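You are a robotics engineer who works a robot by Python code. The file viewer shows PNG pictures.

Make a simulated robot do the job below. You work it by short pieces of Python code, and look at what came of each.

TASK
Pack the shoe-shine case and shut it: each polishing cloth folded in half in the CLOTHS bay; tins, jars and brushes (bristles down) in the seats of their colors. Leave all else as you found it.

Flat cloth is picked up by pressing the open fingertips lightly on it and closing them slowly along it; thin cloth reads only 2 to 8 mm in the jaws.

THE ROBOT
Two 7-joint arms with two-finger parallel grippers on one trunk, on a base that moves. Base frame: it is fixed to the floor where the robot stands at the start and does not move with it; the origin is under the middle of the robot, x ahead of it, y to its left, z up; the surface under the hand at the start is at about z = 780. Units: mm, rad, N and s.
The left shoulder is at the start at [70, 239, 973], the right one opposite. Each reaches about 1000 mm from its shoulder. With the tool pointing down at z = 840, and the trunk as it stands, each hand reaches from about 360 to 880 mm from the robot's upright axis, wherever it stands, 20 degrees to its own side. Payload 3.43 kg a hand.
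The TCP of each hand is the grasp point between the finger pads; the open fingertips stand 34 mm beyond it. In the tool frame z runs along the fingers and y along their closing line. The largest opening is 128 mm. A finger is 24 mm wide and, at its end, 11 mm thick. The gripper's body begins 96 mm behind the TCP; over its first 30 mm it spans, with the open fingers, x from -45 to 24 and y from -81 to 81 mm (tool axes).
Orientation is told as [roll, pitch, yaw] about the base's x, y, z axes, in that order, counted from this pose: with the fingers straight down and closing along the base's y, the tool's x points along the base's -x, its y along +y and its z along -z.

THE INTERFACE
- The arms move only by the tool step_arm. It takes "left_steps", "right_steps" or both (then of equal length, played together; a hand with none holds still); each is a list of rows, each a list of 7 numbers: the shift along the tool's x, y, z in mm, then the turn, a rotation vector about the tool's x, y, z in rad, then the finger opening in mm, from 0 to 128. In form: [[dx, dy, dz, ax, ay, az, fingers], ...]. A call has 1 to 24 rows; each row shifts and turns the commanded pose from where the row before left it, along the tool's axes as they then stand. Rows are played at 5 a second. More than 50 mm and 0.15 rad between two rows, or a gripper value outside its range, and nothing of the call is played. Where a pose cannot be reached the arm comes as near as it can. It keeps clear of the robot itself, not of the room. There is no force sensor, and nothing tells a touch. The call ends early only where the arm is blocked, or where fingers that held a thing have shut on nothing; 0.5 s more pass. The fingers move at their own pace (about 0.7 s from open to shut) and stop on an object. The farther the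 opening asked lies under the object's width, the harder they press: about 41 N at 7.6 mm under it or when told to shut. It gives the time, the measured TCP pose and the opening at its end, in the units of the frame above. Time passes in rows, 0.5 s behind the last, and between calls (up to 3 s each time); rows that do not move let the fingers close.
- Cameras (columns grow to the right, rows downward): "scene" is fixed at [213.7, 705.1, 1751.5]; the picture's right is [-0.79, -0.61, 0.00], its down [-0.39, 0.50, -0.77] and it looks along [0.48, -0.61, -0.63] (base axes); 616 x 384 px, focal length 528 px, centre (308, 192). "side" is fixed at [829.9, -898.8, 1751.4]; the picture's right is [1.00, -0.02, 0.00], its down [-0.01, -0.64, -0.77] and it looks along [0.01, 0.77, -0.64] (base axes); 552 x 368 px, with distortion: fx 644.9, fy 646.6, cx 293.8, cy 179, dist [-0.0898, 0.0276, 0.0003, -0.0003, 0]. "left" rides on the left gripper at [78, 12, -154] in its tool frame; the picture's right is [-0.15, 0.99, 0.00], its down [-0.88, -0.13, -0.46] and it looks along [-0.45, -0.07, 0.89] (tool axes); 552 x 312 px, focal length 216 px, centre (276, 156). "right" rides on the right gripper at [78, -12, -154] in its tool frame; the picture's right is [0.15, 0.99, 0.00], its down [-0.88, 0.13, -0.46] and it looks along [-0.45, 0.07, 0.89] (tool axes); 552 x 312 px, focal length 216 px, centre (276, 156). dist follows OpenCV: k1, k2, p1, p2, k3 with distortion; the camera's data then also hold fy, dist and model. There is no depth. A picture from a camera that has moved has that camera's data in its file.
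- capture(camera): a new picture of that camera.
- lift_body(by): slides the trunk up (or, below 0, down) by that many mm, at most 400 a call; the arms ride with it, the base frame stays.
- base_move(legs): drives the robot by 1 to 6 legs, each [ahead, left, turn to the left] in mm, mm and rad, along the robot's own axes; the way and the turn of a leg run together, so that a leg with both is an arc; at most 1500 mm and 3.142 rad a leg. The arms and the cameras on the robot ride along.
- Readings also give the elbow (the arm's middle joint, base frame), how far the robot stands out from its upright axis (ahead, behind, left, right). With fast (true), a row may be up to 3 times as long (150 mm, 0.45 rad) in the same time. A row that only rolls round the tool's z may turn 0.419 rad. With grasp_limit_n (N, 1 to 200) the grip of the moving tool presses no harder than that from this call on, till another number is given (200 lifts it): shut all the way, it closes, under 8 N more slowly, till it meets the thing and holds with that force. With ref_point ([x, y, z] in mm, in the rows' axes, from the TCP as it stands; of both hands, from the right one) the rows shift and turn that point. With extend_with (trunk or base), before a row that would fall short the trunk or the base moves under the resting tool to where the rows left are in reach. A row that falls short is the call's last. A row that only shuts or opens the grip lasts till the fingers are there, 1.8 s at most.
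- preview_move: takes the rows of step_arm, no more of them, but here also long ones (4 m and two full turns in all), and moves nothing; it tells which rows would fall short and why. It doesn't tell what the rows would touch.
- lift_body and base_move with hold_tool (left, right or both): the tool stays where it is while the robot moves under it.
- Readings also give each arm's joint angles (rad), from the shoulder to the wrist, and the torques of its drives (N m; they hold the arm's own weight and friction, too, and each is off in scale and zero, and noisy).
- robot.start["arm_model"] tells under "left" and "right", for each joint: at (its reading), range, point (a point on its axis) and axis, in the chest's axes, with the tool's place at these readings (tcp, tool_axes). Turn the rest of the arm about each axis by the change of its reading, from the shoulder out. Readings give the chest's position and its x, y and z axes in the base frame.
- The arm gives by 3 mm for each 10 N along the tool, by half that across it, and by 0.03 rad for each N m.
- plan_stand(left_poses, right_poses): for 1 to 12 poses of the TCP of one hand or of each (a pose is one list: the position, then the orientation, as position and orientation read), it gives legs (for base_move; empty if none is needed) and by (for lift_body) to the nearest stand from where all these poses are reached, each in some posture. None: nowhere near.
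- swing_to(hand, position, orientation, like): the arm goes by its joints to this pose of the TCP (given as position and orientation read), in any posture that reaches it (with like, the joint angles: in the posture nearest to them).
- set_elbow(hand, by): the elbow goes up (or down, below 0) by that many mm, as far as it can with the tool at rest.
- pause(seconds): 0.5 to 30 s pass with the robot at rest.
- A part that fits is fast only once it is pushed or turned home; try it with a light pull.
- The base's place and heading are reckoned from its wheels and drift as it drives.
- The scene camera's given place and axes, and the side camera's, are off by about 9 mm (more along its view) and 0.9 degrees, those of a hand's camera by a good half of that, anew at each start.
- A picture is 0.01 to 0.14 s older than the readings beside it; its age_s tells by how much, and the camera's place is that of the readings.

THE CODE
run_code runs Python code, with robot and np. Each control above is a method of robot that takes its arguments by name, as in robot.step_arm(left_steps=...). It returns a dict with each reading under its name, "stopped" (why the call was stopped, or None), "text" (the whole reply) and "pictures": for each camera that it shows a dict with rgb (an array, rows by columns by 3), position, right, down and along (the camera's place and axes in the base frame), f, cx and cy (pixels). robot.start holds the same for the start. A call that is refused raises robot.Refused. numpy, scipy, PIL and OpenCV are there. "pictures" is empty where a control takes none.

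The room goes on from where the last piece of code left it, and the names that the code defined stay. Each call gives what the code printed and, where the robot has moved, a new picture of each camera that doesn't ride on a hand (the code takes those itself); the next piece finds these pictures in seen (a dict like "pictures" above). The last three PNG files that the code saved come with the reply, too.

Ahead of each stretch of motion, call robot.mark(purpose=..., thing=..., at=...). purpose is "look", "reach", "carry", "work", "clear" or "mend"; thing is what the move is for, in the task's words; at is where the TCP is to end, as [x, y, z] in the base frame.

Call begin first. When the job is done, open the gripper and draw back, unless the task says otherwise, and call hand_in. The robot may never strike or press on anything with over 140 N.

Request:
begin()

```text
The code runs in /workdir/runs/start0.
time: 0.0
left_position: [650.1, 316.0, 1052.1]
left_orientation: [0.0, 0.002, 0.002]
left_gripper_width: 128.0
left_joint angles: [2.375, 0.581, -2.175, 1.246, 2.21, -1.696, 0.503]
left_joint torques: [25.88, -7.96, 10.05, -6.89, 0.21, 0.18, 0.16]
left_elbow: [342.0, 452.0, 1229.0]
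right_position: [642.4, -279.9, 1094.9]
right_orientation: [0.0, 0.002, 0.0]
right_gripper_width: 128.0
right_joint angles: [2.402, 0.51, -2.128, 1.182, -0.894, 1.768, -2.606]
right_joint torques: [25.84, -4.79, 7.41, -5.75, 0.05, -0.04, -0.04]
right_elbow: [344.0, -425.0, 1247.0]
trunk travel left (down, up): [-453.0, 487.0]
robot x, y, heading: [2.0, 0.7, -0.004]
stands out: [700.0, 300.0, 540.0, 510.0]
chest position: [4.1, 0.1, 972.5]
chest axes: [[1.0, 0.0, -0.0042], [0.0, 1.0, -0.0001], [0.0042, 0.0001, 1.0]]
at 0 s; pictures: scene, side
```

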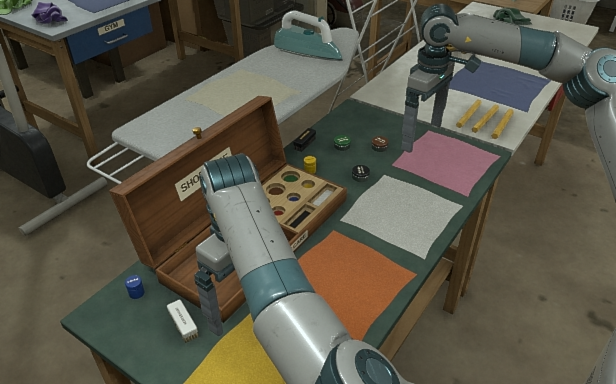

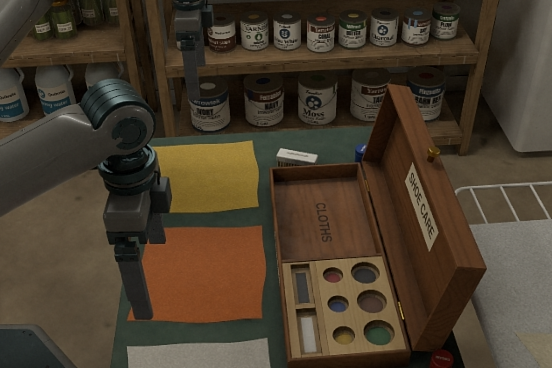

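```python
from PIL import Image
import cv2, json
print(robot.start.keys())
for k,v in robot.start.items():
    if k not in ('pictures','text'): print(k, v)
def save(img, name, s=2, crop=None):
    a = img
    if crop: a = a[crop[1]:crop[3], crop[0]:crop[2]]
    im = Image.fromarray(np.ascontiguousarray(a)).resize((int(a.shape[1]*s), int(a.shape[0]*s)), Image.LANCZOS)
    im.save(name)
P0 = robot.start['pictures']
for k,v in P0.items():
    print(k, {kk:vv for kk,vv in v.items() if kk!='rgb'})
L0 = robot.capture(camera='left'); R0 = robot.capture(camera='right')
print(L0.keys()); print(L0['text'])
save(P0['scene']['rgb'],'scene.png',2.5)
save(L0['pictures']['left']['rgb'],'l.png',2.5)
save(R0['pictures']['right']['rgb'],'r.png',2.5)
```

```text
dict_keys(['stopped', 'text', 'time', 'left_position', 'left_orientation', 'left_gripper_width', 'left_joint angles', 'left_joint torques', 'left_elbow', 'right_position', 'right_orientation', 'right_gripper_width', 'right_joint angles', 'right_joint torques', 'right_elbow', 'trunk travel left (down, up)', 'robot x, y, heading', 'stands out', 'chest position', 'chest axes', 'pictures', 'arm_model'])
stopped None
time 0.0
left_position [650.1, 316.0, 1052.1]
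left_orientation [0.0, 0.002, 0.002]
left_gripper_width 128.0
left_joint angles [2.375, 0.581, -2.175, 1.246, 2.21, -1.696, 0.503]
left_joint torques [25.88, -7.96, 10.05, -6.89, 0.21, 0.18, 0.16]
left_elbow [342.0, 452.0, 1229.0]
right_position [642.4, -279.9, 1094.9]
right_orientation [0.0, 0.002, 0.0]
right_gripper_width 128.0
right_joint angles [2.402, 0.51, -2.128, 1.182, -0.894, 1.768, -2.606]
right_joint torques [25.84, -4.79, 7.41, -5.75, 0.05, -0.04, -0.04]
right_elbow [344.0, -425.0, 1247.0]
trunk travel left (down, up) [-453.0, 487.0]
robot x, y, heading [2.0, 0.7, -0.004]
stands out [700.0, 300.0, 540.0, 510.0]
chest position [4.1, 0.1, 972.5]
chest axes [[1.0, 0.0, -0.0042], [0.0, 1.0, -0.0001], [0.0042, 0.0001, 1.0]]
arm_model {'left': {'at': [2.37539, 0.58085, -2.17451, 1.24529, 2.20959, -1.69716, 0.50213], 'range': [[-1.15192, 2.96706], [-0.40143, 2.56563], [-2.56563, 2.56563], [0.03491, 2.51327], [-2.86234, 2.86234], [-2.00713, 2.00713], [-3.00197, 3.00197]], 'point': [[65.9, 163.2, 0.7], [65.9, 239.3, 0.7], [140.1, 309.8, 78.4], [336.7, 451.9, 257.7], [440.6, 424.7, 291.3], [639.6, 315.6, 321.4], [640.0, 315.6, 266.4]], 'axis': [[0.0, -1.0, -0.0001], [-0.7235, -0.0001, 0.6903], [-0.5771, -0.5486, -0.605], [0.3806, 0.4748, -0.7936], [-0.8692, 0.4766, -0.1317], [-0.4804, -0.8771, -0.0038], [-0.0068, -0.0006, 1.0]], 'slides': [False, False, False, False, False, False, False], 'tcp': [641.2, 315.7, 85.4], 'tool_axes': [[-1.0, -0.001, -0.0068], [-0.001, 1.0, 0.0006], [0.0068, 0.0006, -1.0]]}, 'right': {'at': [2.40175, 0.51051, -2.12808, 1.18211, -0.89326, 1.76732, -2.60647], 'range': [[-1.15192, 2.96706], [-0.40143, 2.56563], [-2.56563, 2.56563], [0.03491, 2.51327], [-2.86234, 2.86234], [-2.00713, 2.00713], [-3.00197, 3.00197]], 'point': [[65.9, -163.4, 0.6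], [65.9, -239.6, 0.6], [141.1, -302.4, 83.7], [338.6, -424.7, 276.2], [438.7, -394.8, 318.0], [631.5, -280.3, 364.1], [631.9, -280.3, 309.1]], 'axis': [[0.0, -1.0, -0.0001], [0.7414, 0.0001, -0.671], [0.5855, -0.4886, 0.6469], [-0.4559, 0.4613, 0.7611], [0.8422, 0.5001, 0.2013], [-0.51, 0.8602, -0.0033], [0.007, 0.0003, -1.0]], 'slides': [False, False, False, False, False, False, False], 'tcp': [633.1, -280.2, 128.1], 'tool_axes': [[-1.0, 0.0, -0.007], [0.0, 1.0, 0.0003], [0.007, 0.0003, -1.0]]}}
scene {'position': array([ 213.7,  705.1, 1751.5]), 'right': array([-0.7888, -0.6146,  0.    ]), 'down': array([-0.3894,  0.4997, -0.7737]), 'along': array([ 0.4755, -0.6103, -0.6335]), 'f': 527.5, 'cx': 308.0, 'cy': 192.0, 'age_s': 0.077}
right {'position': array([ 564.4, -292. , 1248. ]), 'right': array([-1.484e-01,  9.889e-01, -2.000e-04]), 'down': array([0.8809, 0.1323, 0.4543]), 'along': array([ 0.4494,  0.0672, -0.8908]), 'f': 215.7, 'cx': 276.0, 'cy': 156.0, 'age_s': 0.097}
left {'position': array([ 572. ,  327.1, 1205.4]), 'right': array([ 1.434e-01,  9.897e-01, -4.000e-04]), 'down': array([ 0.8817, -0.1275,  0.4542]), 'along': array([ 0.4495, -0.0656, -0.8909]), 'f': 215.7, 'cx': 276.0, 'cy': 156.0, 'age_s': 0.091}
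side {'position': array([ 829.9, -898.8, 1751.4]), 'right': array([ 0.9998, -0.0192,  0.    ]), 'down': array([-0.0122, -0.6367, -0.7711]), 'along': array([ 0.0148,  0.7709, -0.6368]), 'f': 644.9, 'cx': 293.8, 'cy': 179.0, 'fy': 646.6, 'dist': array([-0.0898,  0.0276,  0.0003, -0.0003,  0.    ]), 'model': 'radial', 'age_s': 0.09}
dict_keys(['stopped', 'text', 'taken', 'pictures'])
taken
at 0 s; pictures: scene.png, l.png, r.png
```

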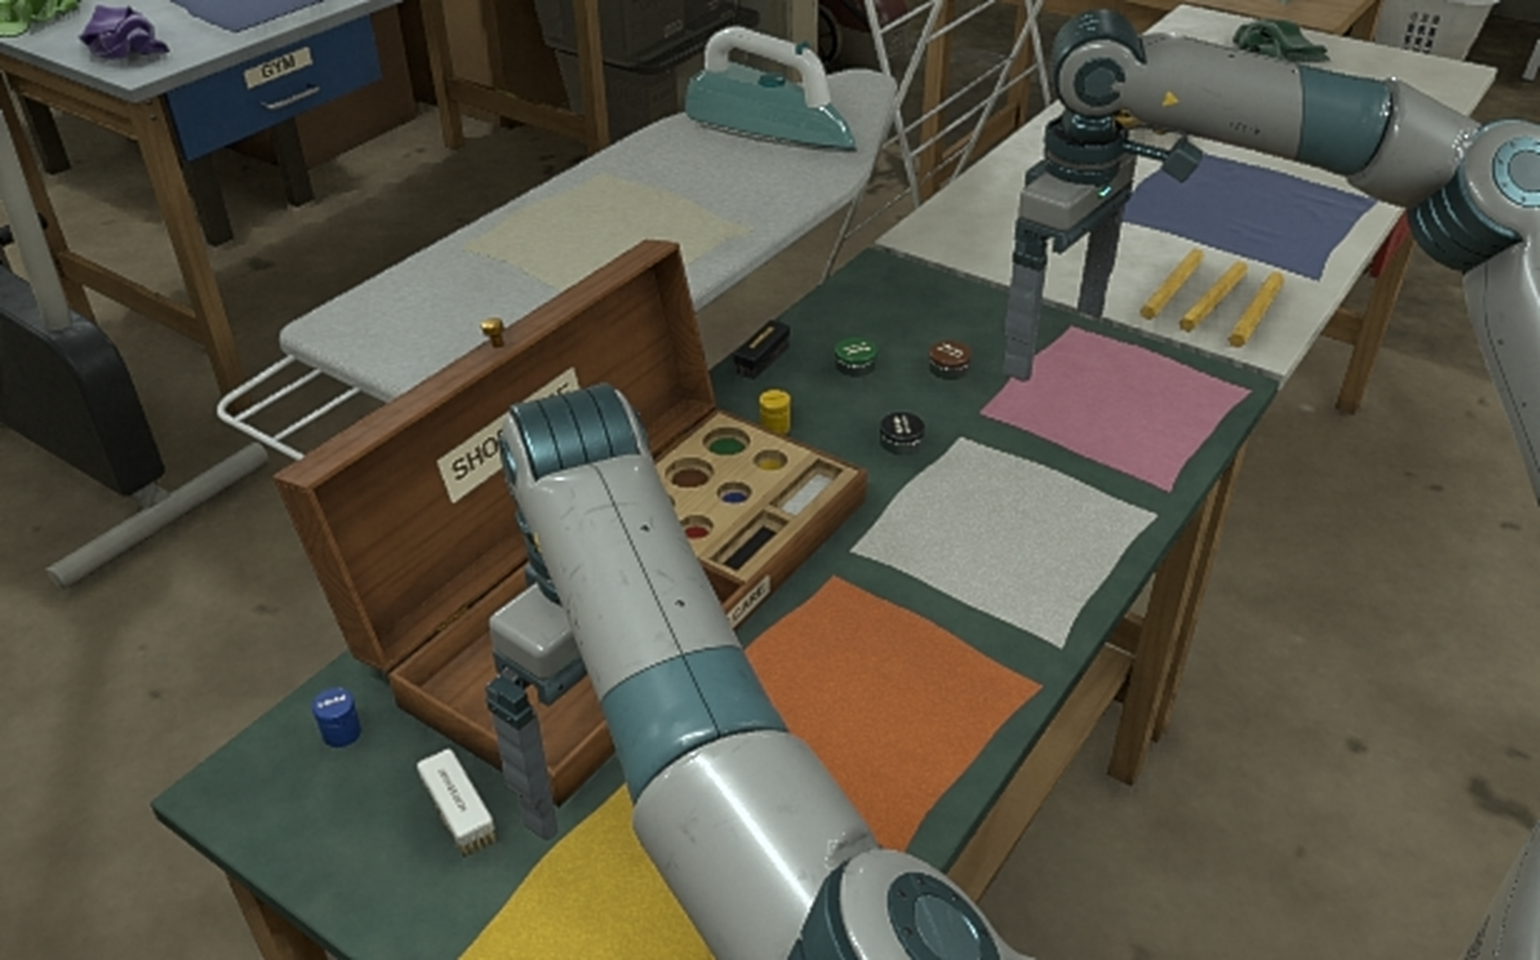

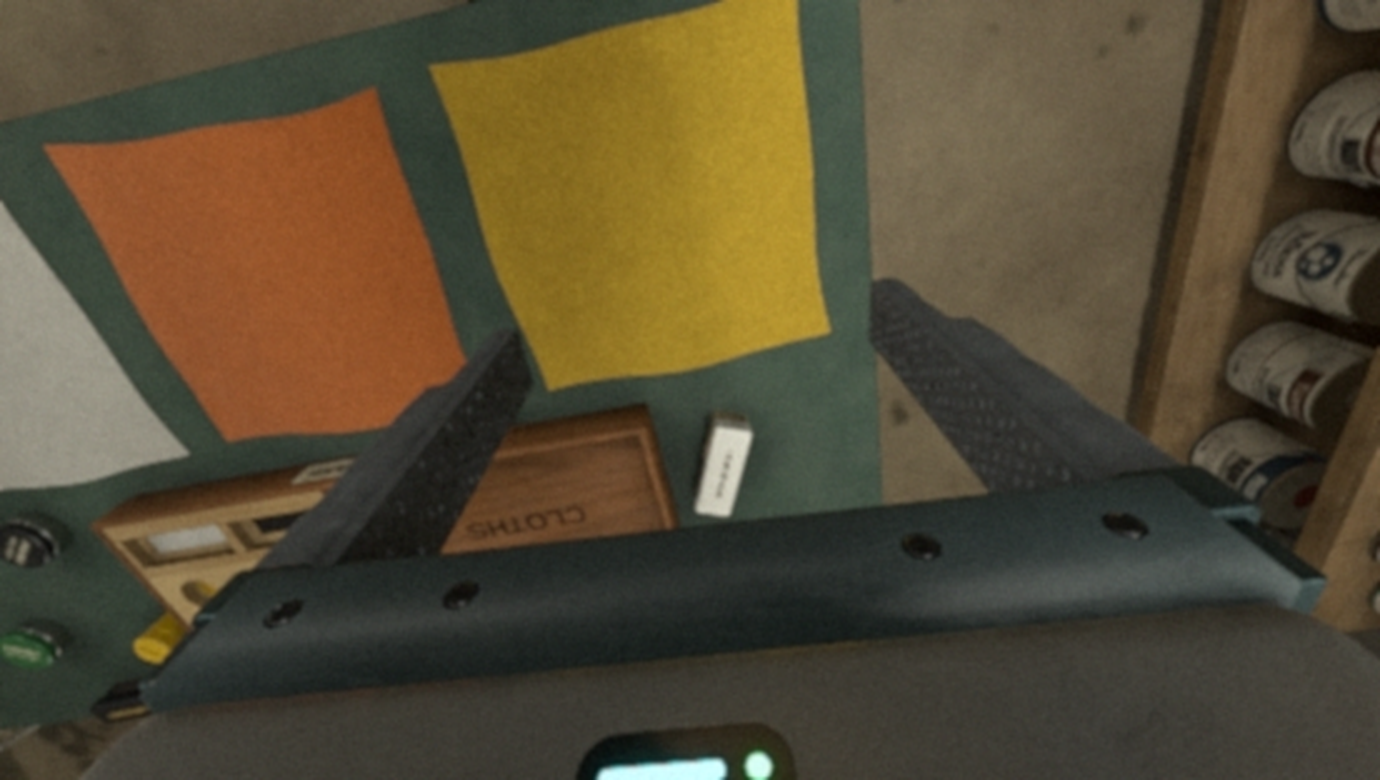

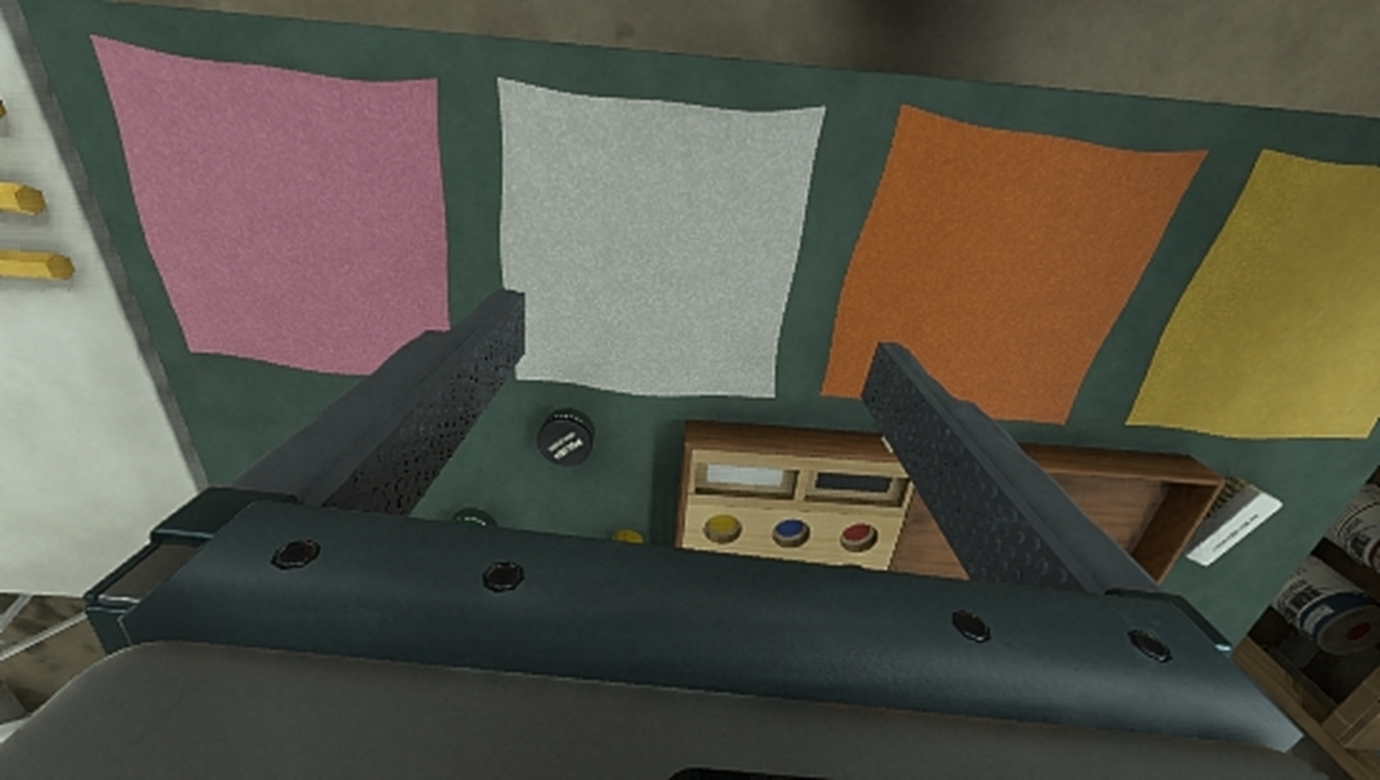

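```python
save(P0['side']['rgb'],'side.png',2.8)
save(P0['side']['rgb'],'side_c.png',5,(250,120,500,368))
save(P0['scene']['rgb'],'scene_c.png',6,(230,90,430,260))
```

```text
at 0 s; pictures: side.png, side_c.png, scene_c.png
```

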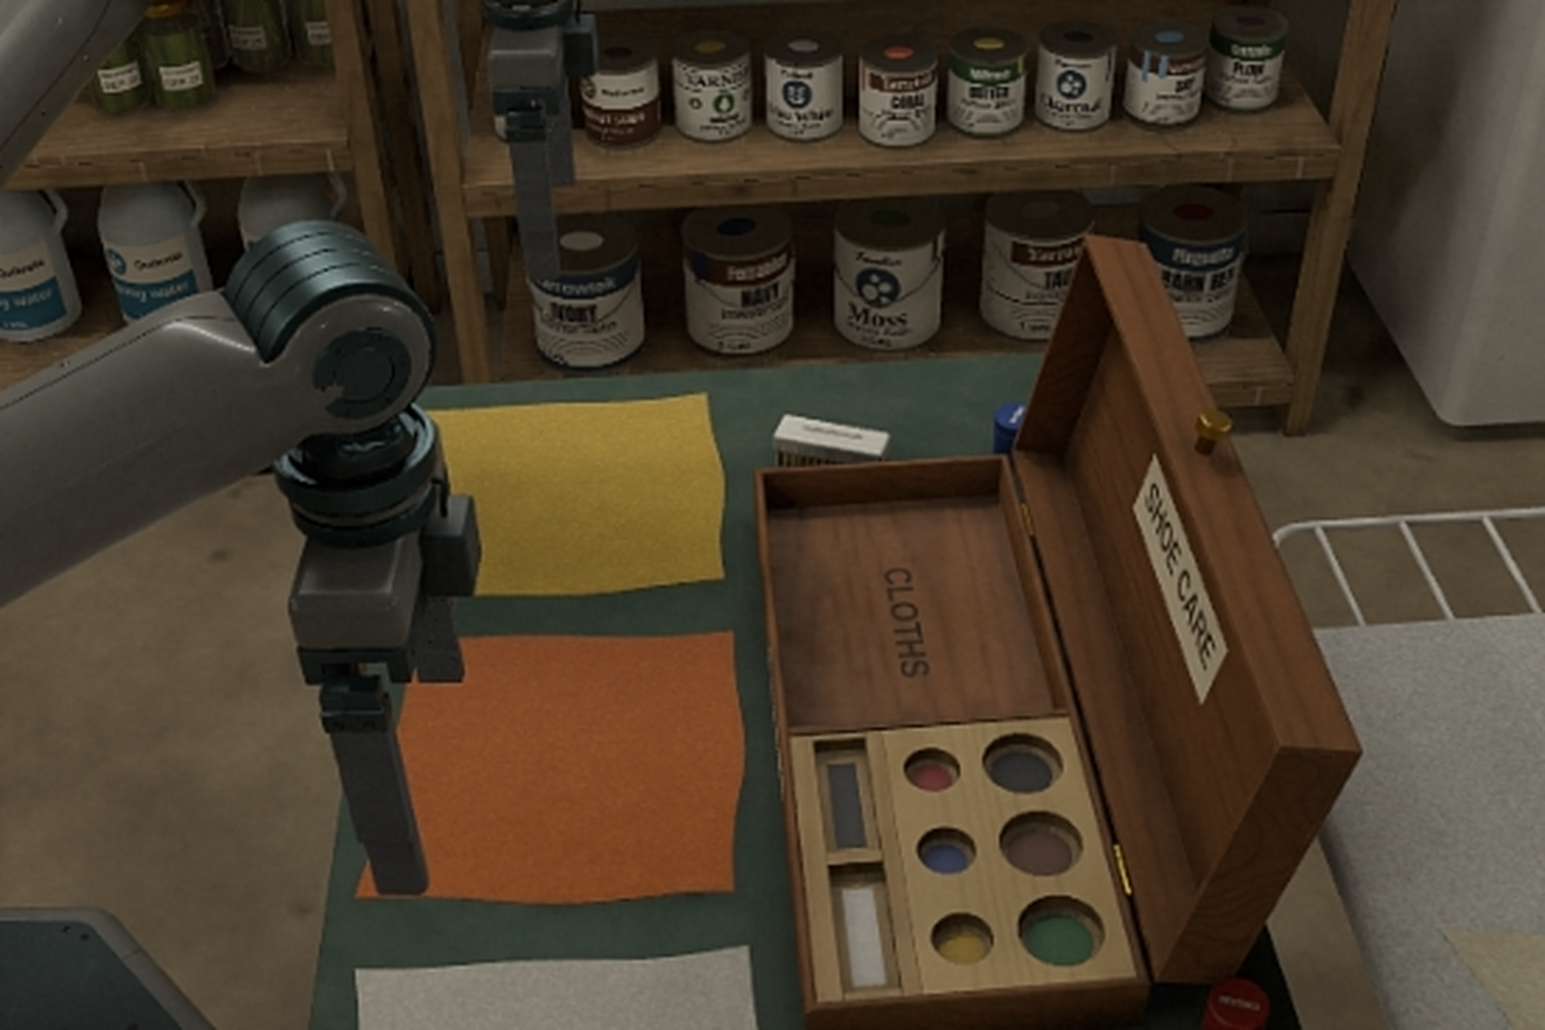

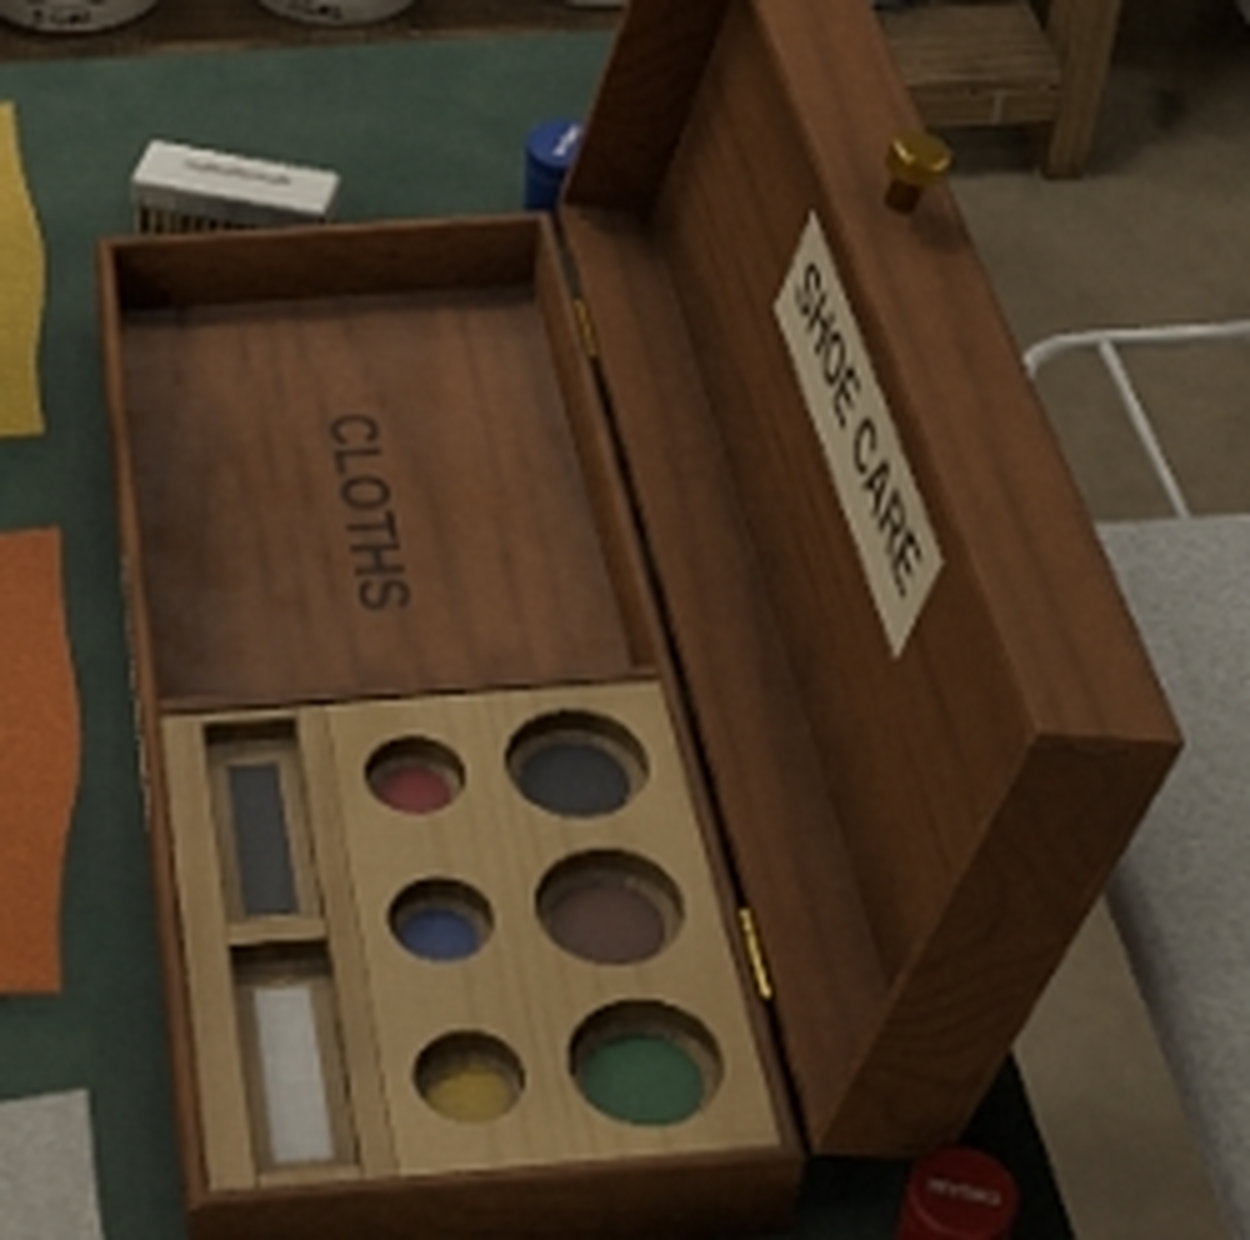

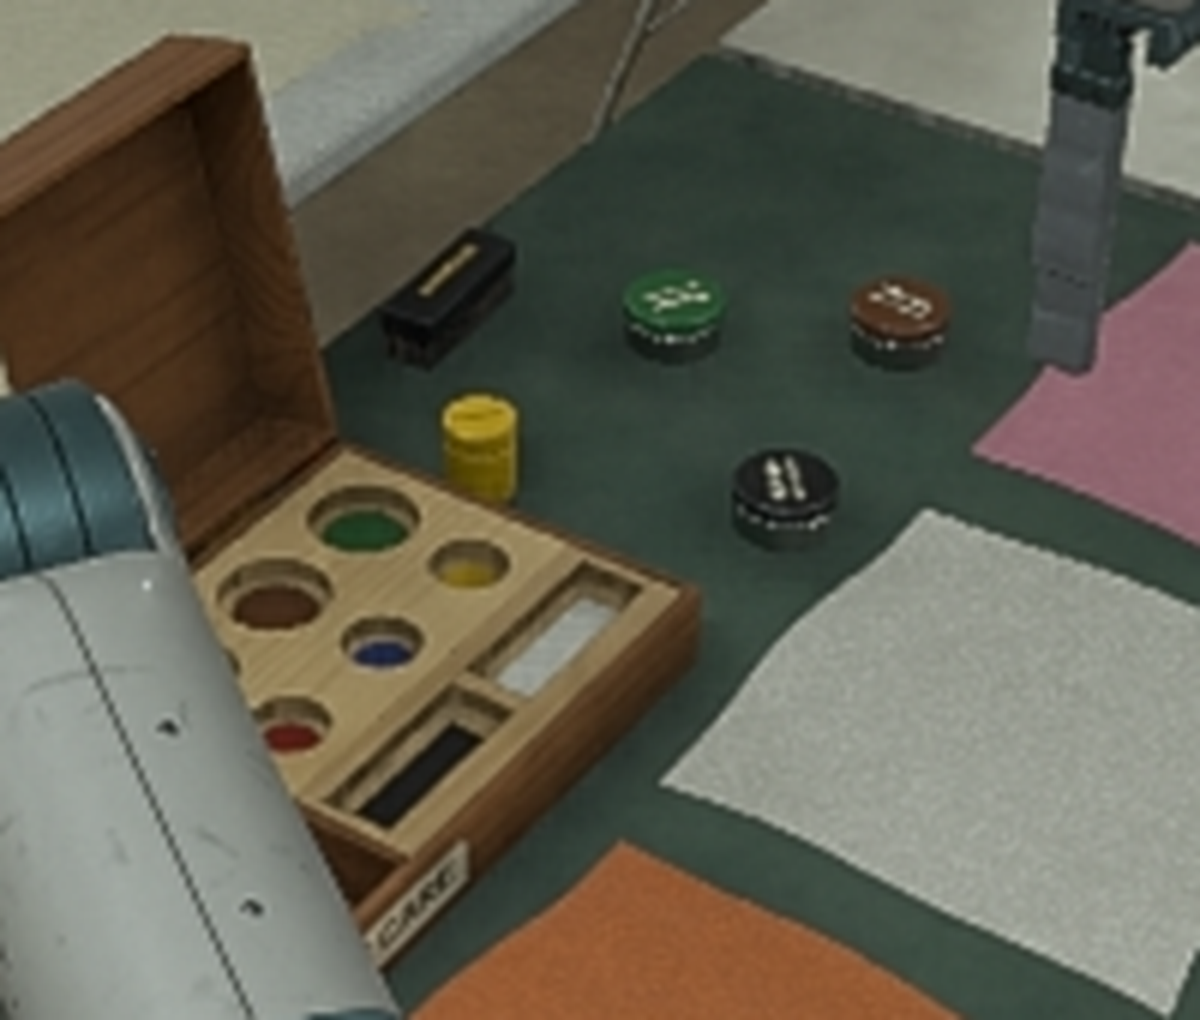

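```python
from scipy.spatial.transform import Rotation as Rot
from scipy.optimize import least_squares
IM = {}   # name -> picture dict with 'cam'
def addim(name, pic, cam):
    d = dict(pic); d['cam']=cam; IM[name]=d; return d
addim('sc0',P0['scene'],'scene'); addim('si0',P0['side'],'side'); addim('l0',P0['left'],'left'); addim('r0',P0['right'],'right')
CORR = {c:np.zeros(6) for c in ('scene','side','left','right')}
def campose(im, corr=None):
    c = (CORR if corr is None else corr)[im['cam']]
    R = np.stack([im['right'],im['down'],im['along']],1)
    U,_,Vt = np.linalg.svd(R); R=U@Vt
    p = np.array(im['position'],float)+R@c[:3]
    R = R@Rot.from_rotvec(c[3:]).as_matrix()
    return p,R
def proj(im, X, corr=None):
    if isinstance(im,str): im=IM[im]
    p,R = campose(im,corr)
    q = (np.atleast_2d(np.array(X,float))-p)@R
    x=q[:,0]/q[:,2]; y=q[:,1]/q[:,2]
    if 'dist' in im:
        k1,k2,p1,p2,k3=im['dist']; r2=x*x+y*y; f=1+k1*r2+k2*r2*r2+k3*r2**3
        x,y = x*f+2*p1*x*y+p2*(r2+2*x*x), y*f+p1*(r2+2*y*y)+2*p2*x*y
    o=np.stack([im['f']*x+im['cx'], im.get('fy',im['f'])*y+im['cy']],1)
    return o[0] if np.ndim(X)==1 else o
def ray(im,uv,corr=None):
    if isinstance(im,str): im=IM[im]
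    p,R=campose(im,corr)
    x=(uv[0]-im['cx'])/im['f']; y=(uv[1]-im['cy'])/im.get('fy',im['f'])
    if 'dist' in im:
        k1,k2,p1,p2,k3=im['dist']; x0,y0=x,y
        for _ in range(20):
            r2=x*x+y*y; f=1+k1*r2+k2*r2*r2+k3*r2**3
            x=(x0-2*p1*x*y-p2*(r2+2*x*x))/f; y=(y0-p1*(r2+2*y*y)-2*p2*x*y)/f
    d=R@np.array([x,y,1.]); return p,d/np.linalg.norm(d)
def onz(im,uv,z):
    p,d=ray(im,uv); return p+d*(z-p[2])/d[2]
def tri(obs):
    A=np.zeros((3,3));b=np.zeros(3)
    for im,uv in obs:
        p,d=ray(im,uv); M=np.eye(3)-np.outer(d,d); A+=M;b+=M@p
    return np.linalg.solve(A,b)
OBS={}
def ob(im,s,off=(0,0),**pts):
    for k,uv in pts.items():
        OBS.setdefault(k,{})[im]=np.array([uv[0]/s+off[0],uv[1]/s+off[1]])
ob('sc0',2.5,pFR=(1071,327),pNR=(1250,392),pNL=(1171,491),pFL=(981,413),wFR=(961,437),wNR=(1157,515),wNL=(1062,648),wFL=(850,551),oFR=(835,576),oNR=(1041,687))
ob('r0',2.5,pNR=(91,35),pNL=(437,79),pFR=(189,351),wNR=(498,77),wNL=(825,106),wFL=(775,397),wFR=(517,379),oNR=(903,104),oNL=(1207,151),oFL=(1066,424),oFR=(821,395),yNR=(1263,149),yFR=(1126,424),yFL=(1367,437))
ob('l0',2.5,oNR=(45,144),oNL=(377,87),oFR=(228,441),yNR=(430,66),yFR=(549,390),yFL=(831,332),wFL=(190,455))
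ob('si0',2.8,yFL=(707,394),yFR=(725,578),oFL=(732,632),oFR=(734,890),oNR=(356,897),wFL=(748,946),wNL=(356,969))
np.set_printoptions(precision=1,suppress=True,linewidth=160)
for k,o in OBS.items():
    print(k, [ (im,onz(im,uv,781)[:2].round(0).tolist()) for im,uv in o.items()], tri(list(o.items())) if len(o)>1 else '')
```

```text
pFR [('sc0', [822.0, -738.0]), ('r0', [829.0, -727.0])] [ 810.6 -703.1  805.9]
pNR [('sc0', [571.0, -742.0]), ('r0', [578.0, -731.0])] [ 574.  -734.4  782. ]
pNL [('sc0', [566.0, -498.0]), ('r0', [569.0, -484.0])] [ 565.2 -480.5  792.9]
pFL [('sc0', [817.0, -494.0])] 
wFR [('sc0', [810.0, -437.0]), ('r0', [813.0, -423.0])] [ 802.5 -418.6  797. ]
wNR [('sc0', [560.0, -448.0]), ('r0', [561.0, -438.0])] [ 558.9 -436.2  790.4]
wNL [('sc0', [547.0, -200.0]), ('r0', [543.0, -191.0]), ('si0', [541.0, -193.0])] [ 543.4 -194.2  786.4]
wFL [('sc0', [798.0, -187.0]), ('r0', [795.0, -173.0]), ('l0', [787.0, -180.0]), ('si0', [795.0, -178.0])] [ 791.9 -178.4  785.2]
oFR [('sc0', [788.0, -145.0]), ('r0', [786.0, -129.0]), ('l0', [777.0, -136.0]), ('si0', [785.0, -132.0])] [ 781.9 -134.8  786.7]
oNR [('sc0', [538.0, -141.0]), ('r0', [533.0, -132.0]), ('l0', [524.0, -133.0]), ('si0', [531.0, -135.0])] [ 531.1 -134.2  784.1]
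oNL [('r0', [529.0, 117.0]), ('l0', [524.0, 117.0])] [526.5 116.9 781.4]
oFL [('r0', [782.0, 122.0]), ('si0', [779.0, 118.0])] [779.5 117.5 784. ]
yNR [('r0', [521.0, 160.0]), ('l0', [518.0, 157.0])] [519.4 158.  783.2]
yFR [('r0', [773.0, 182.0]), ('l0', [768.0, 173.0]), ('si0', [772.0, 181.0])] [769.7 175.  786. ]
yFL [('r0', [751.0, 432.0]), ('l0', [749.0, 421.0]), ('si0', [750.0, 431.0])] [748.4 420.2 787.9]
at 0 s; pictures: none, as the robot has not moved
```

```python
save(P0['right']['rgb'],'a.png',6,(170,150,400,240))
save(P0['left']['rgb'],'b.png',5,(0,150,320,300))
save(P0['scene']['rgb'],'c.png',5,(90,90,330,350))
```

```text
at 0 s; pictures: a.png, b.png, c.png
```

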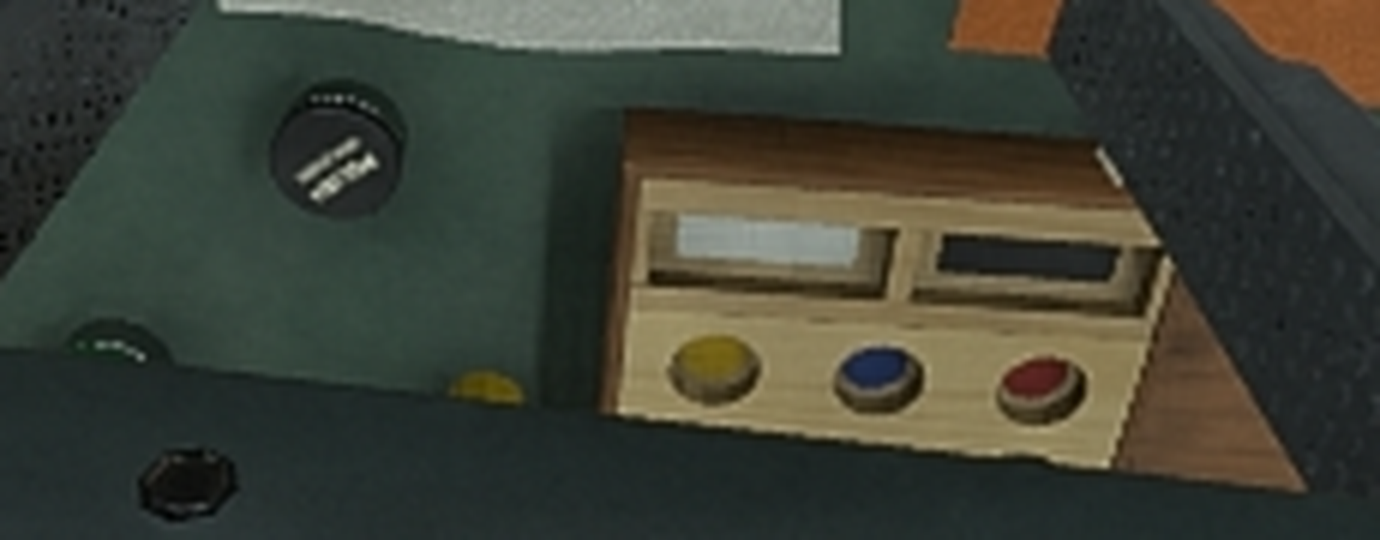

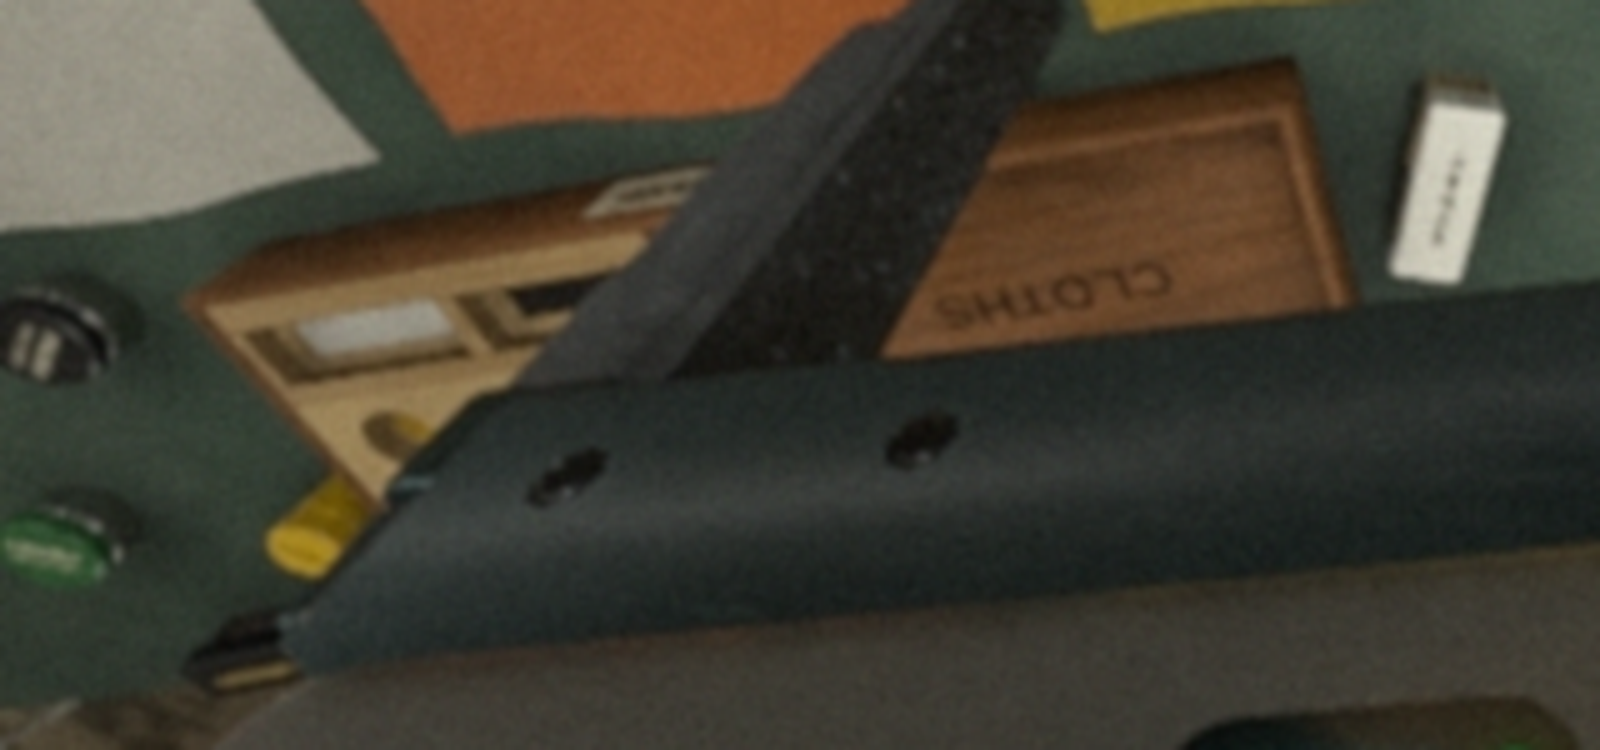

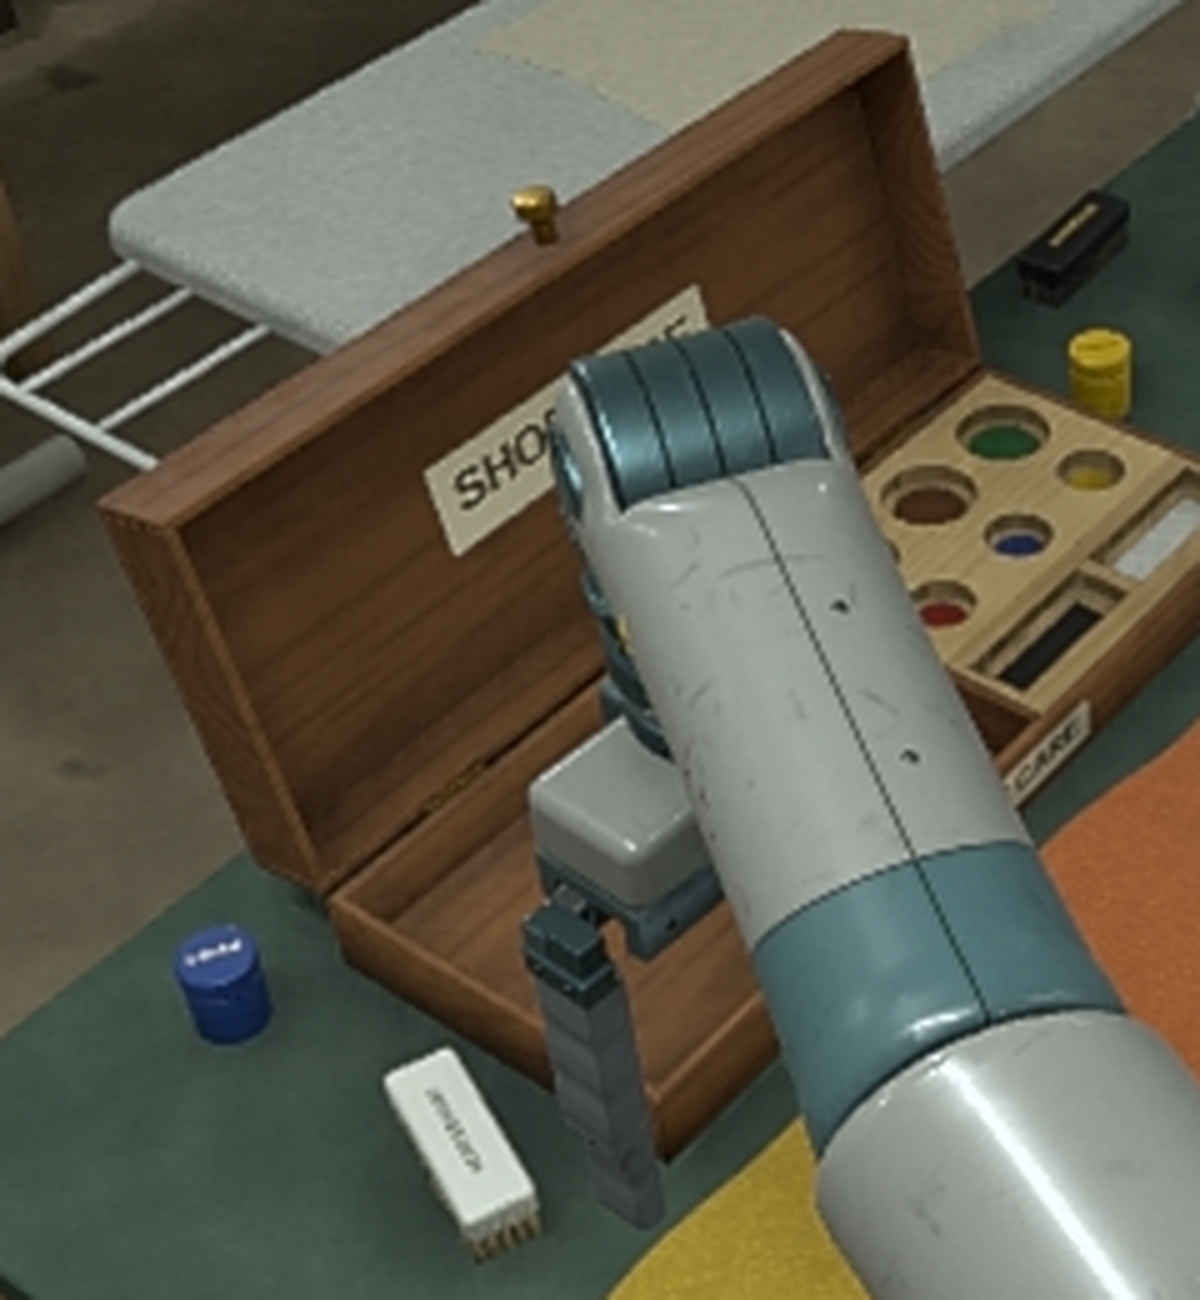

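```python
ob('si0',5,(250,120),cNL=(97,243),cFL=(552,213),cNR=(191,1205),cFR=(803,1155),iNL=(163,716),iFL=(660,682),iNR=(210,1188),iFR=(779,1145),
   hRed=(414,774),hBlack=(578,763),hBlue=(441,919),hBrown=(610,906),hYel=(469,1076),hGreen=(646,1061),
   knob=(920,153),lidTRin=(1037,735),lidTRout=(1184,743),lblTL=(812,210),lblBL=(773,297),lblTR=(945,560),lblBR=(896,658),
   bwNL=(156,141),bwFL=(341,173),bwFR=(322,210),bwNR=(133,180), jRed=(965,1190),
   sbNL=(204,725),sbFL=(297,720),sbFR=(322,915),sbNR=(227,922),swNL=(231,948),swFL=(328,942),swFR=(360,1164),swNR=(255,1170))
ob('si0',2.8,lidTLin=(1088,235),lidTLout=(1143,242))
ob('sc0',6,(230,90),cNR=(701,590),cFR=(340,441),hGreen=(363,517),hYel=(469,564),hBrown=(274,594),hBlue=(383,642),iNR=(681,589),iFR=(346,448),iNL=(413,858),
   tGreen=(675,298),tBrown=(901,304),tBlack=(785,476),jYel=(480,415),swNR=(644,584),swFR=(584,559),swFL=(468,668),sbNL=(388,829),sbFL=(323,799),sbFR=(455,683),
   bbFL=(380,309),bbNL=(423,327),bbNR=(516,243),bbFR=(473,229))
ob('sc0',5,(90,90),knob=(534,197),lidTRin=(908,38),lidTRout=(843,30),lidTLin=(172,530),lidTLout=(98,505),lblTL=(423,470),lblBL=(456,557),lblTR=(697,283),
   cFL=(330,903),jBlue=(217,953),bwFL=(384,1077),bwFR=(447,1047),bwNR=(534,1190),bwNL=(467,1225),cNLb=(668,1162))
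ob('r0',6,(170,150),tBlack=(336,163),cNR=(623,163),cNRb=(626,110),iNR=(641,179),hYel=(714,370),hBlue=(878,380),hRed=(1041,390),swNR=(650,210),swFR=(647,285),swFL=(885,298),swNL=(899,229),sbFR=(911,301),sbFL=(1146,316))
ob('l0',5,(0,150),cNR=(182,301),cNL=(1296,107),cNLb=(1295,57),iNR=(205,307),tGreen=(52,553),jYel=(300,548),bwNL=(1504,113),bwNR=(1427,103),bwFR=(1390,273),bwFL=(1462,284),swNR=(240,332),swFR=(288,383),swFL=(473,354))
clothpts=[k for k in OBS if k[0] in 'pwoy' and len(k)==3]
def bundle(verbose=True):
    names=[k for k,o in OBS.items() if len(o)>1 or k in clothpts]
    cams=['scene','side','left','right']
    X0=[tri(list(OBS[k].items())) if len(OBS[k])>1 else onz(*list(OBS[k].items())[0],782) for k in names]
    sig={'scene':[7,7,11,.011,.011,.011],'side':[7,7,11,.011,.011,.011],'left':[3.5,3.5,5,.006,.006,.006],'right':[3.5,3.5,5,.006,.006,.006]}
    def f(v):
        corr={c:v[6*i:6*i+6] for i,c in enumerate(cams)}
        zt=v[24]; X=v[25:].reshape(-1,3); r=[]
        for c in cams: r+=list(corr[c]/np.array(sig[c]))
        r.append((zt-781)/3)
        byim={}
        for j,k in enumerate(names):
            for im,uv in OBS[k].items(): byim.setdefault(im,[]).append((j,uv))
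            if k in clothpts: r.append((X[j,2]-zt-1)/0.7)
        for im,l in byim.items():
            r+=list(((proj(im,X[[j for j,_ in l]],corr)-np.array([uv for _,uv in l]))/0.45).ravel())
        return np.array(r)
    v0=np.concatenate([np.concatenate([CORR[c] for c in cams]),[781],np.ravel(X0)])
    s=least_squares(f,v0,loss='soft_l1',x_scale='jac')
    for i,c in enumerate(cams): CORR[c]=s.x[6*i:6*i+6].copy(); print(c,CORR[c][:3],np.degrees(CORR[c][3:]).round(2).tolist())
    print('zt',s.x[24])
    X=s.x[25:].reshape(-1,3)
    out={}
    for k,x in zip(names,X):
        out[k]=x
        if verbose: print(k,x,[round(float(np.linalg.norm(proj(im,x)-uv)),1) for im,uv in OBS[k].items()])
    return out
PT=bundle()
```

```text
scene [ 7.9  7.2 -9.3] [-0.01, -0.33, -0.28]
side [-2.   3.8 13. ] [-0.04, 0.03, 0.6]
left [ 0.3  2.4 -0.5] [-0.1, 0.22, -0.21]
right [-0.6  0.9 -0.9] [0.63, -0.34, 0.45]
zt 780.862885187241
pFR [ 819.7 -730.8  781.8] [0.4, 0.1]
pNR [ 569.  -734.6  781.8] [0.2, 0.1]
pNL [ 562.4 -486.3  782. ] [0.9, 0.2]
pFL [ 811.5 -484.   781.9] [0.0]
wFR [ 805.7 -427.   781.9] [0.2, 0.2]
wNR [ 555.  -440.5  781.9] [0.1, 0.1]
wNL [ 539.7 -192.2  782. ] [0.1, 0.2, 0.2]
wFL [ 791.4 -178.7  781.6] [0.2, 0.3, 0.4, 0.4]
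oFR [ 781.8 -134.7  782.1] [0.6, 0.2, 0.2, 0.1]
oNR [ 529.8 -133.6  781.8] [0.3, 0.1, 0.6, 0.1]
oNL [528.2 116.  781.3] [0.4, 0.3]
oFL [778.  113.9 781.9] [0.7, 0.4]
yNR [521.  157.5 782. ] [0.1, 0.1]
yFR [771.6 174.2 782.1] [0.1, 0.2, 0.1]
yFL [751.6 422.2 781.8] [0.0, 0.1, 0.2]
cNL [798.2 260.4 820.8] [1.2, 1.0]
cFL [1004.3  270.6  822.7] [0.3, 0.3]
cNR [ 828.6 -260.   824.4] [0.2, 0.4, 0.6, 0.4]
cFR [1036.6 -245.8  822.5] [0.1, 0.1]
iNL [821.4 -36.4 823. ] [0.3, 0.4]
iNR [ 834.9 -253.1  824.2] [0.1, 0.2, 0.2, 0.2]
iFR [1028.9 -242.1  823.6] [0.2, 0.3]
hRed [916.4 -70.2 823.9] [0.1, 0.2]
hBlue [ 921.4 -139.4  822.6] [0.1, 0.1, 0.2]
hBrown [ 983.6 -134.9  822.1] [0.0, 0.1]
hYel [ 925.8 -209.   822.6] [0.1, 0.1, 0.2]
hGreen [ 987.9 -205.   823. ] [0.0, 0.1]
knob [1096.8   15.6 1048.5] [0.3, 0.4]
lidTRin [1084.  -244.7 1028. ] [0.0, 0.0]
lidTRout [1131.3 -241.4 1018.6] [0.1, 0.3]
lblTL [1086.6  116.1  944.6] [0.4, 0.5]
lblBL [1074.7  117.4  897.4] [0.4, 0.5]
lblTR [1099.6  -84.3  943.8] [0.1, 0.2]
bwNL [822.6 346.8 811.8] [0.3, 0.1, 0.5]
bwFL [910.6 318.2 813.1] [0.2, 0.2, 0.4]
bwFR [900.1 288.5 813.7] [0.1, 0.6, 0.8]
bwNR [812.2 316.2 812.4] [0.1, 0.8, 0.8]
sbNL [837.9 -42.6 824.7] [0.2, 0.3]
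sbFL [873.1 -39.8 823.4] [0.3, 0.3, 0.7]
sbFR [ 878.1 -136.2  823.2] [0.1, 0.4, 0.2]
swNL [ 845.  -148.7  821.6] [0.2, 0.2]
swFL [ 879.5 -147.9  822.6] [0.2, 0.3, 0.6, 0.0]
swFR [ 885.3 -244.4  823.4] [0.3, 0.1, 0.2, 0.5]
swNR [ 850.4 -246.4  823.9] [0.2, 0.4, 0.8, 0.2]
lidTLin [1051.3  272.1 1028.9] [1.1, 1.2]
lidTLout [1096.4  277.  1021.1] [0.1, 0.1]
tGreen [ 995.5 -472.9  806.8] [0.4, 0.3]
tBlack [ 855.7 -373.8  808.7] [0.5, 0.4]
jYel [ 990.  -300.5  828.1] [0.5, 0.4]
cNLb [796.6 258.2 783.9] [0.0, 0.0]
at 0 s; pictures: none, as the robot has not moved
```

```python
for k,z in dict(tBrown=807.5,tGreen=807.5,tBlack=807.5,jBlue=828,jRed=828,jYel=828,bbFL=813,bbNL=813,bbNR=813,bbFR=813,hBlack=823,sbNR=823,iFL=823).items():
    print(k,[(im,onz(im,uv,z)) for im,uv in OBS[k].items()])
# table corners / edges
for n,uv in dict(FL=(153,805),FR=(875,246),NR=(1279,381),N=(983,780)).items(): print(n,onz('sc0',np.array(uv)/2.5,781))
for uv in [(20,0),(700,58),(1380,117)]: print('edge',onz('r0',np.array(uv)/2.5,781))
# sizes
def wid(im,s,off,a,b,z): return np.linalg.norm(onz(im,np.array(a)/s+off,z)-onz(im,np.array(b)/s+off,z))
print('tin hole',wid('si0',5,(250,120),(569,1061),(723,1061),823),'jar hole',wid('si0',5,(250,120),(414,1076),(525,1076),823))
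print('tin',wid('r0',6,(170,150),(270,160),(403,166),808),wid('sc0',6,(230,90),(732,476),(839,476),808),'jar',wid('si0',5,(250,120),(911,1190),(1019,1190),828),wid('sc0',5,(90,90),(175,953),(259,953),828))
import math
for name,l,r in [('redjar',None,[[1100,-280,830,0,0,0]]),('green seat',None,[[990,-205,830,0,0,0]]),('bay',[[990,220,800,0,0,-1.57],[850,220,800,0,0,-1.57]],[[990,10,800,0,0,1.57],[850,10,800,0,0,1.57]]),('pink',[[690,-500,815,0,0,-1.57]],[[690,-715,815,0,0,1.57]]),('yellow',[[640,400,815,0,0,-1.57]],[[640,180,815,0,0,1.57]])]:
    kw={}
    if l: kw['left_poses']=l
    if r: kw['right_poses']=r
    try: print(name, robot.plan_stand(**kw)['text'])
    except Exception as e: print(name,'ERR',e)
```

```text
tBrown [('sc0', array([ 895.4, -542.1,  807.5]))]
tGreen [('sc0', array([ 993.5, -471.8,  807.5])), ('l0', array([ 995.9, -472. ,  807.5]))]
tBlack [('sc0', array([ 858.3, -376.2,  807.5])), ('r0', array([ 855.2, -374. ,  807.5]))]
jBlue [('sc0', array([1015.,  325.,  828.]))]
jRed [('si0', array([1087.3, -266.1,  828. ]))]
jYel [('sc0', array([ 991.6, -300.3,  828. ])), ('l0', array([ 988.8, -300.3,  828. ]))]
bbFL [('sc0', array([1105.4, -359.3,  813. ]))]
bbNL [('sc0', array([1076.8, -360.3,  813. ]))]
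bbNR [('sc0', array([1088.2, -455. ,  813. ]))]
bbFR [('sc0', array([1115.4, -451.5,  813. ]))]
hBlack [('si0', array([979.3, -65.9, 823. ]))]
sbNR [('si0', array([ 843.7, -138.2,  823. ]))]
iFL [('si0', array([1016.,  -25.,  823.]))]
FL [1083.4  481.1  781. ]
FR [1153.6 -746.3  781. ]
NR [ 549.3 -781.   781. ]
N [516.7  -2.7 781. ]
edge [ 553.9 -778.4  781. ]
edge [ 521.6 -292.   781. ]
edge [487.3 234.3 781. ]
tin hole 53.70562993143969 jar hole 38.48995046797053
tin 53.04446067315722 53.14964173007109 jar 36.34376733930918 38.52519326784468
redjar legs: [[225.0, -150.0, 0.0], [0.0, 0.0, 1.047]]
by: 100.0
green seat legs: [[225.0, 0.0, 0.0], [0.0, 0.0, 0.524]]
by: 0.0
bay legs: [[225.0, 75.0, 0.0]]
by: 0.0
pink legs: [[225.0, -300.0, 0.0]]
by: 0.0
yellow legs: [[75.0, 75.0, 0.0]]
by: 0.0
at 0 s; pictures: scene, side
```

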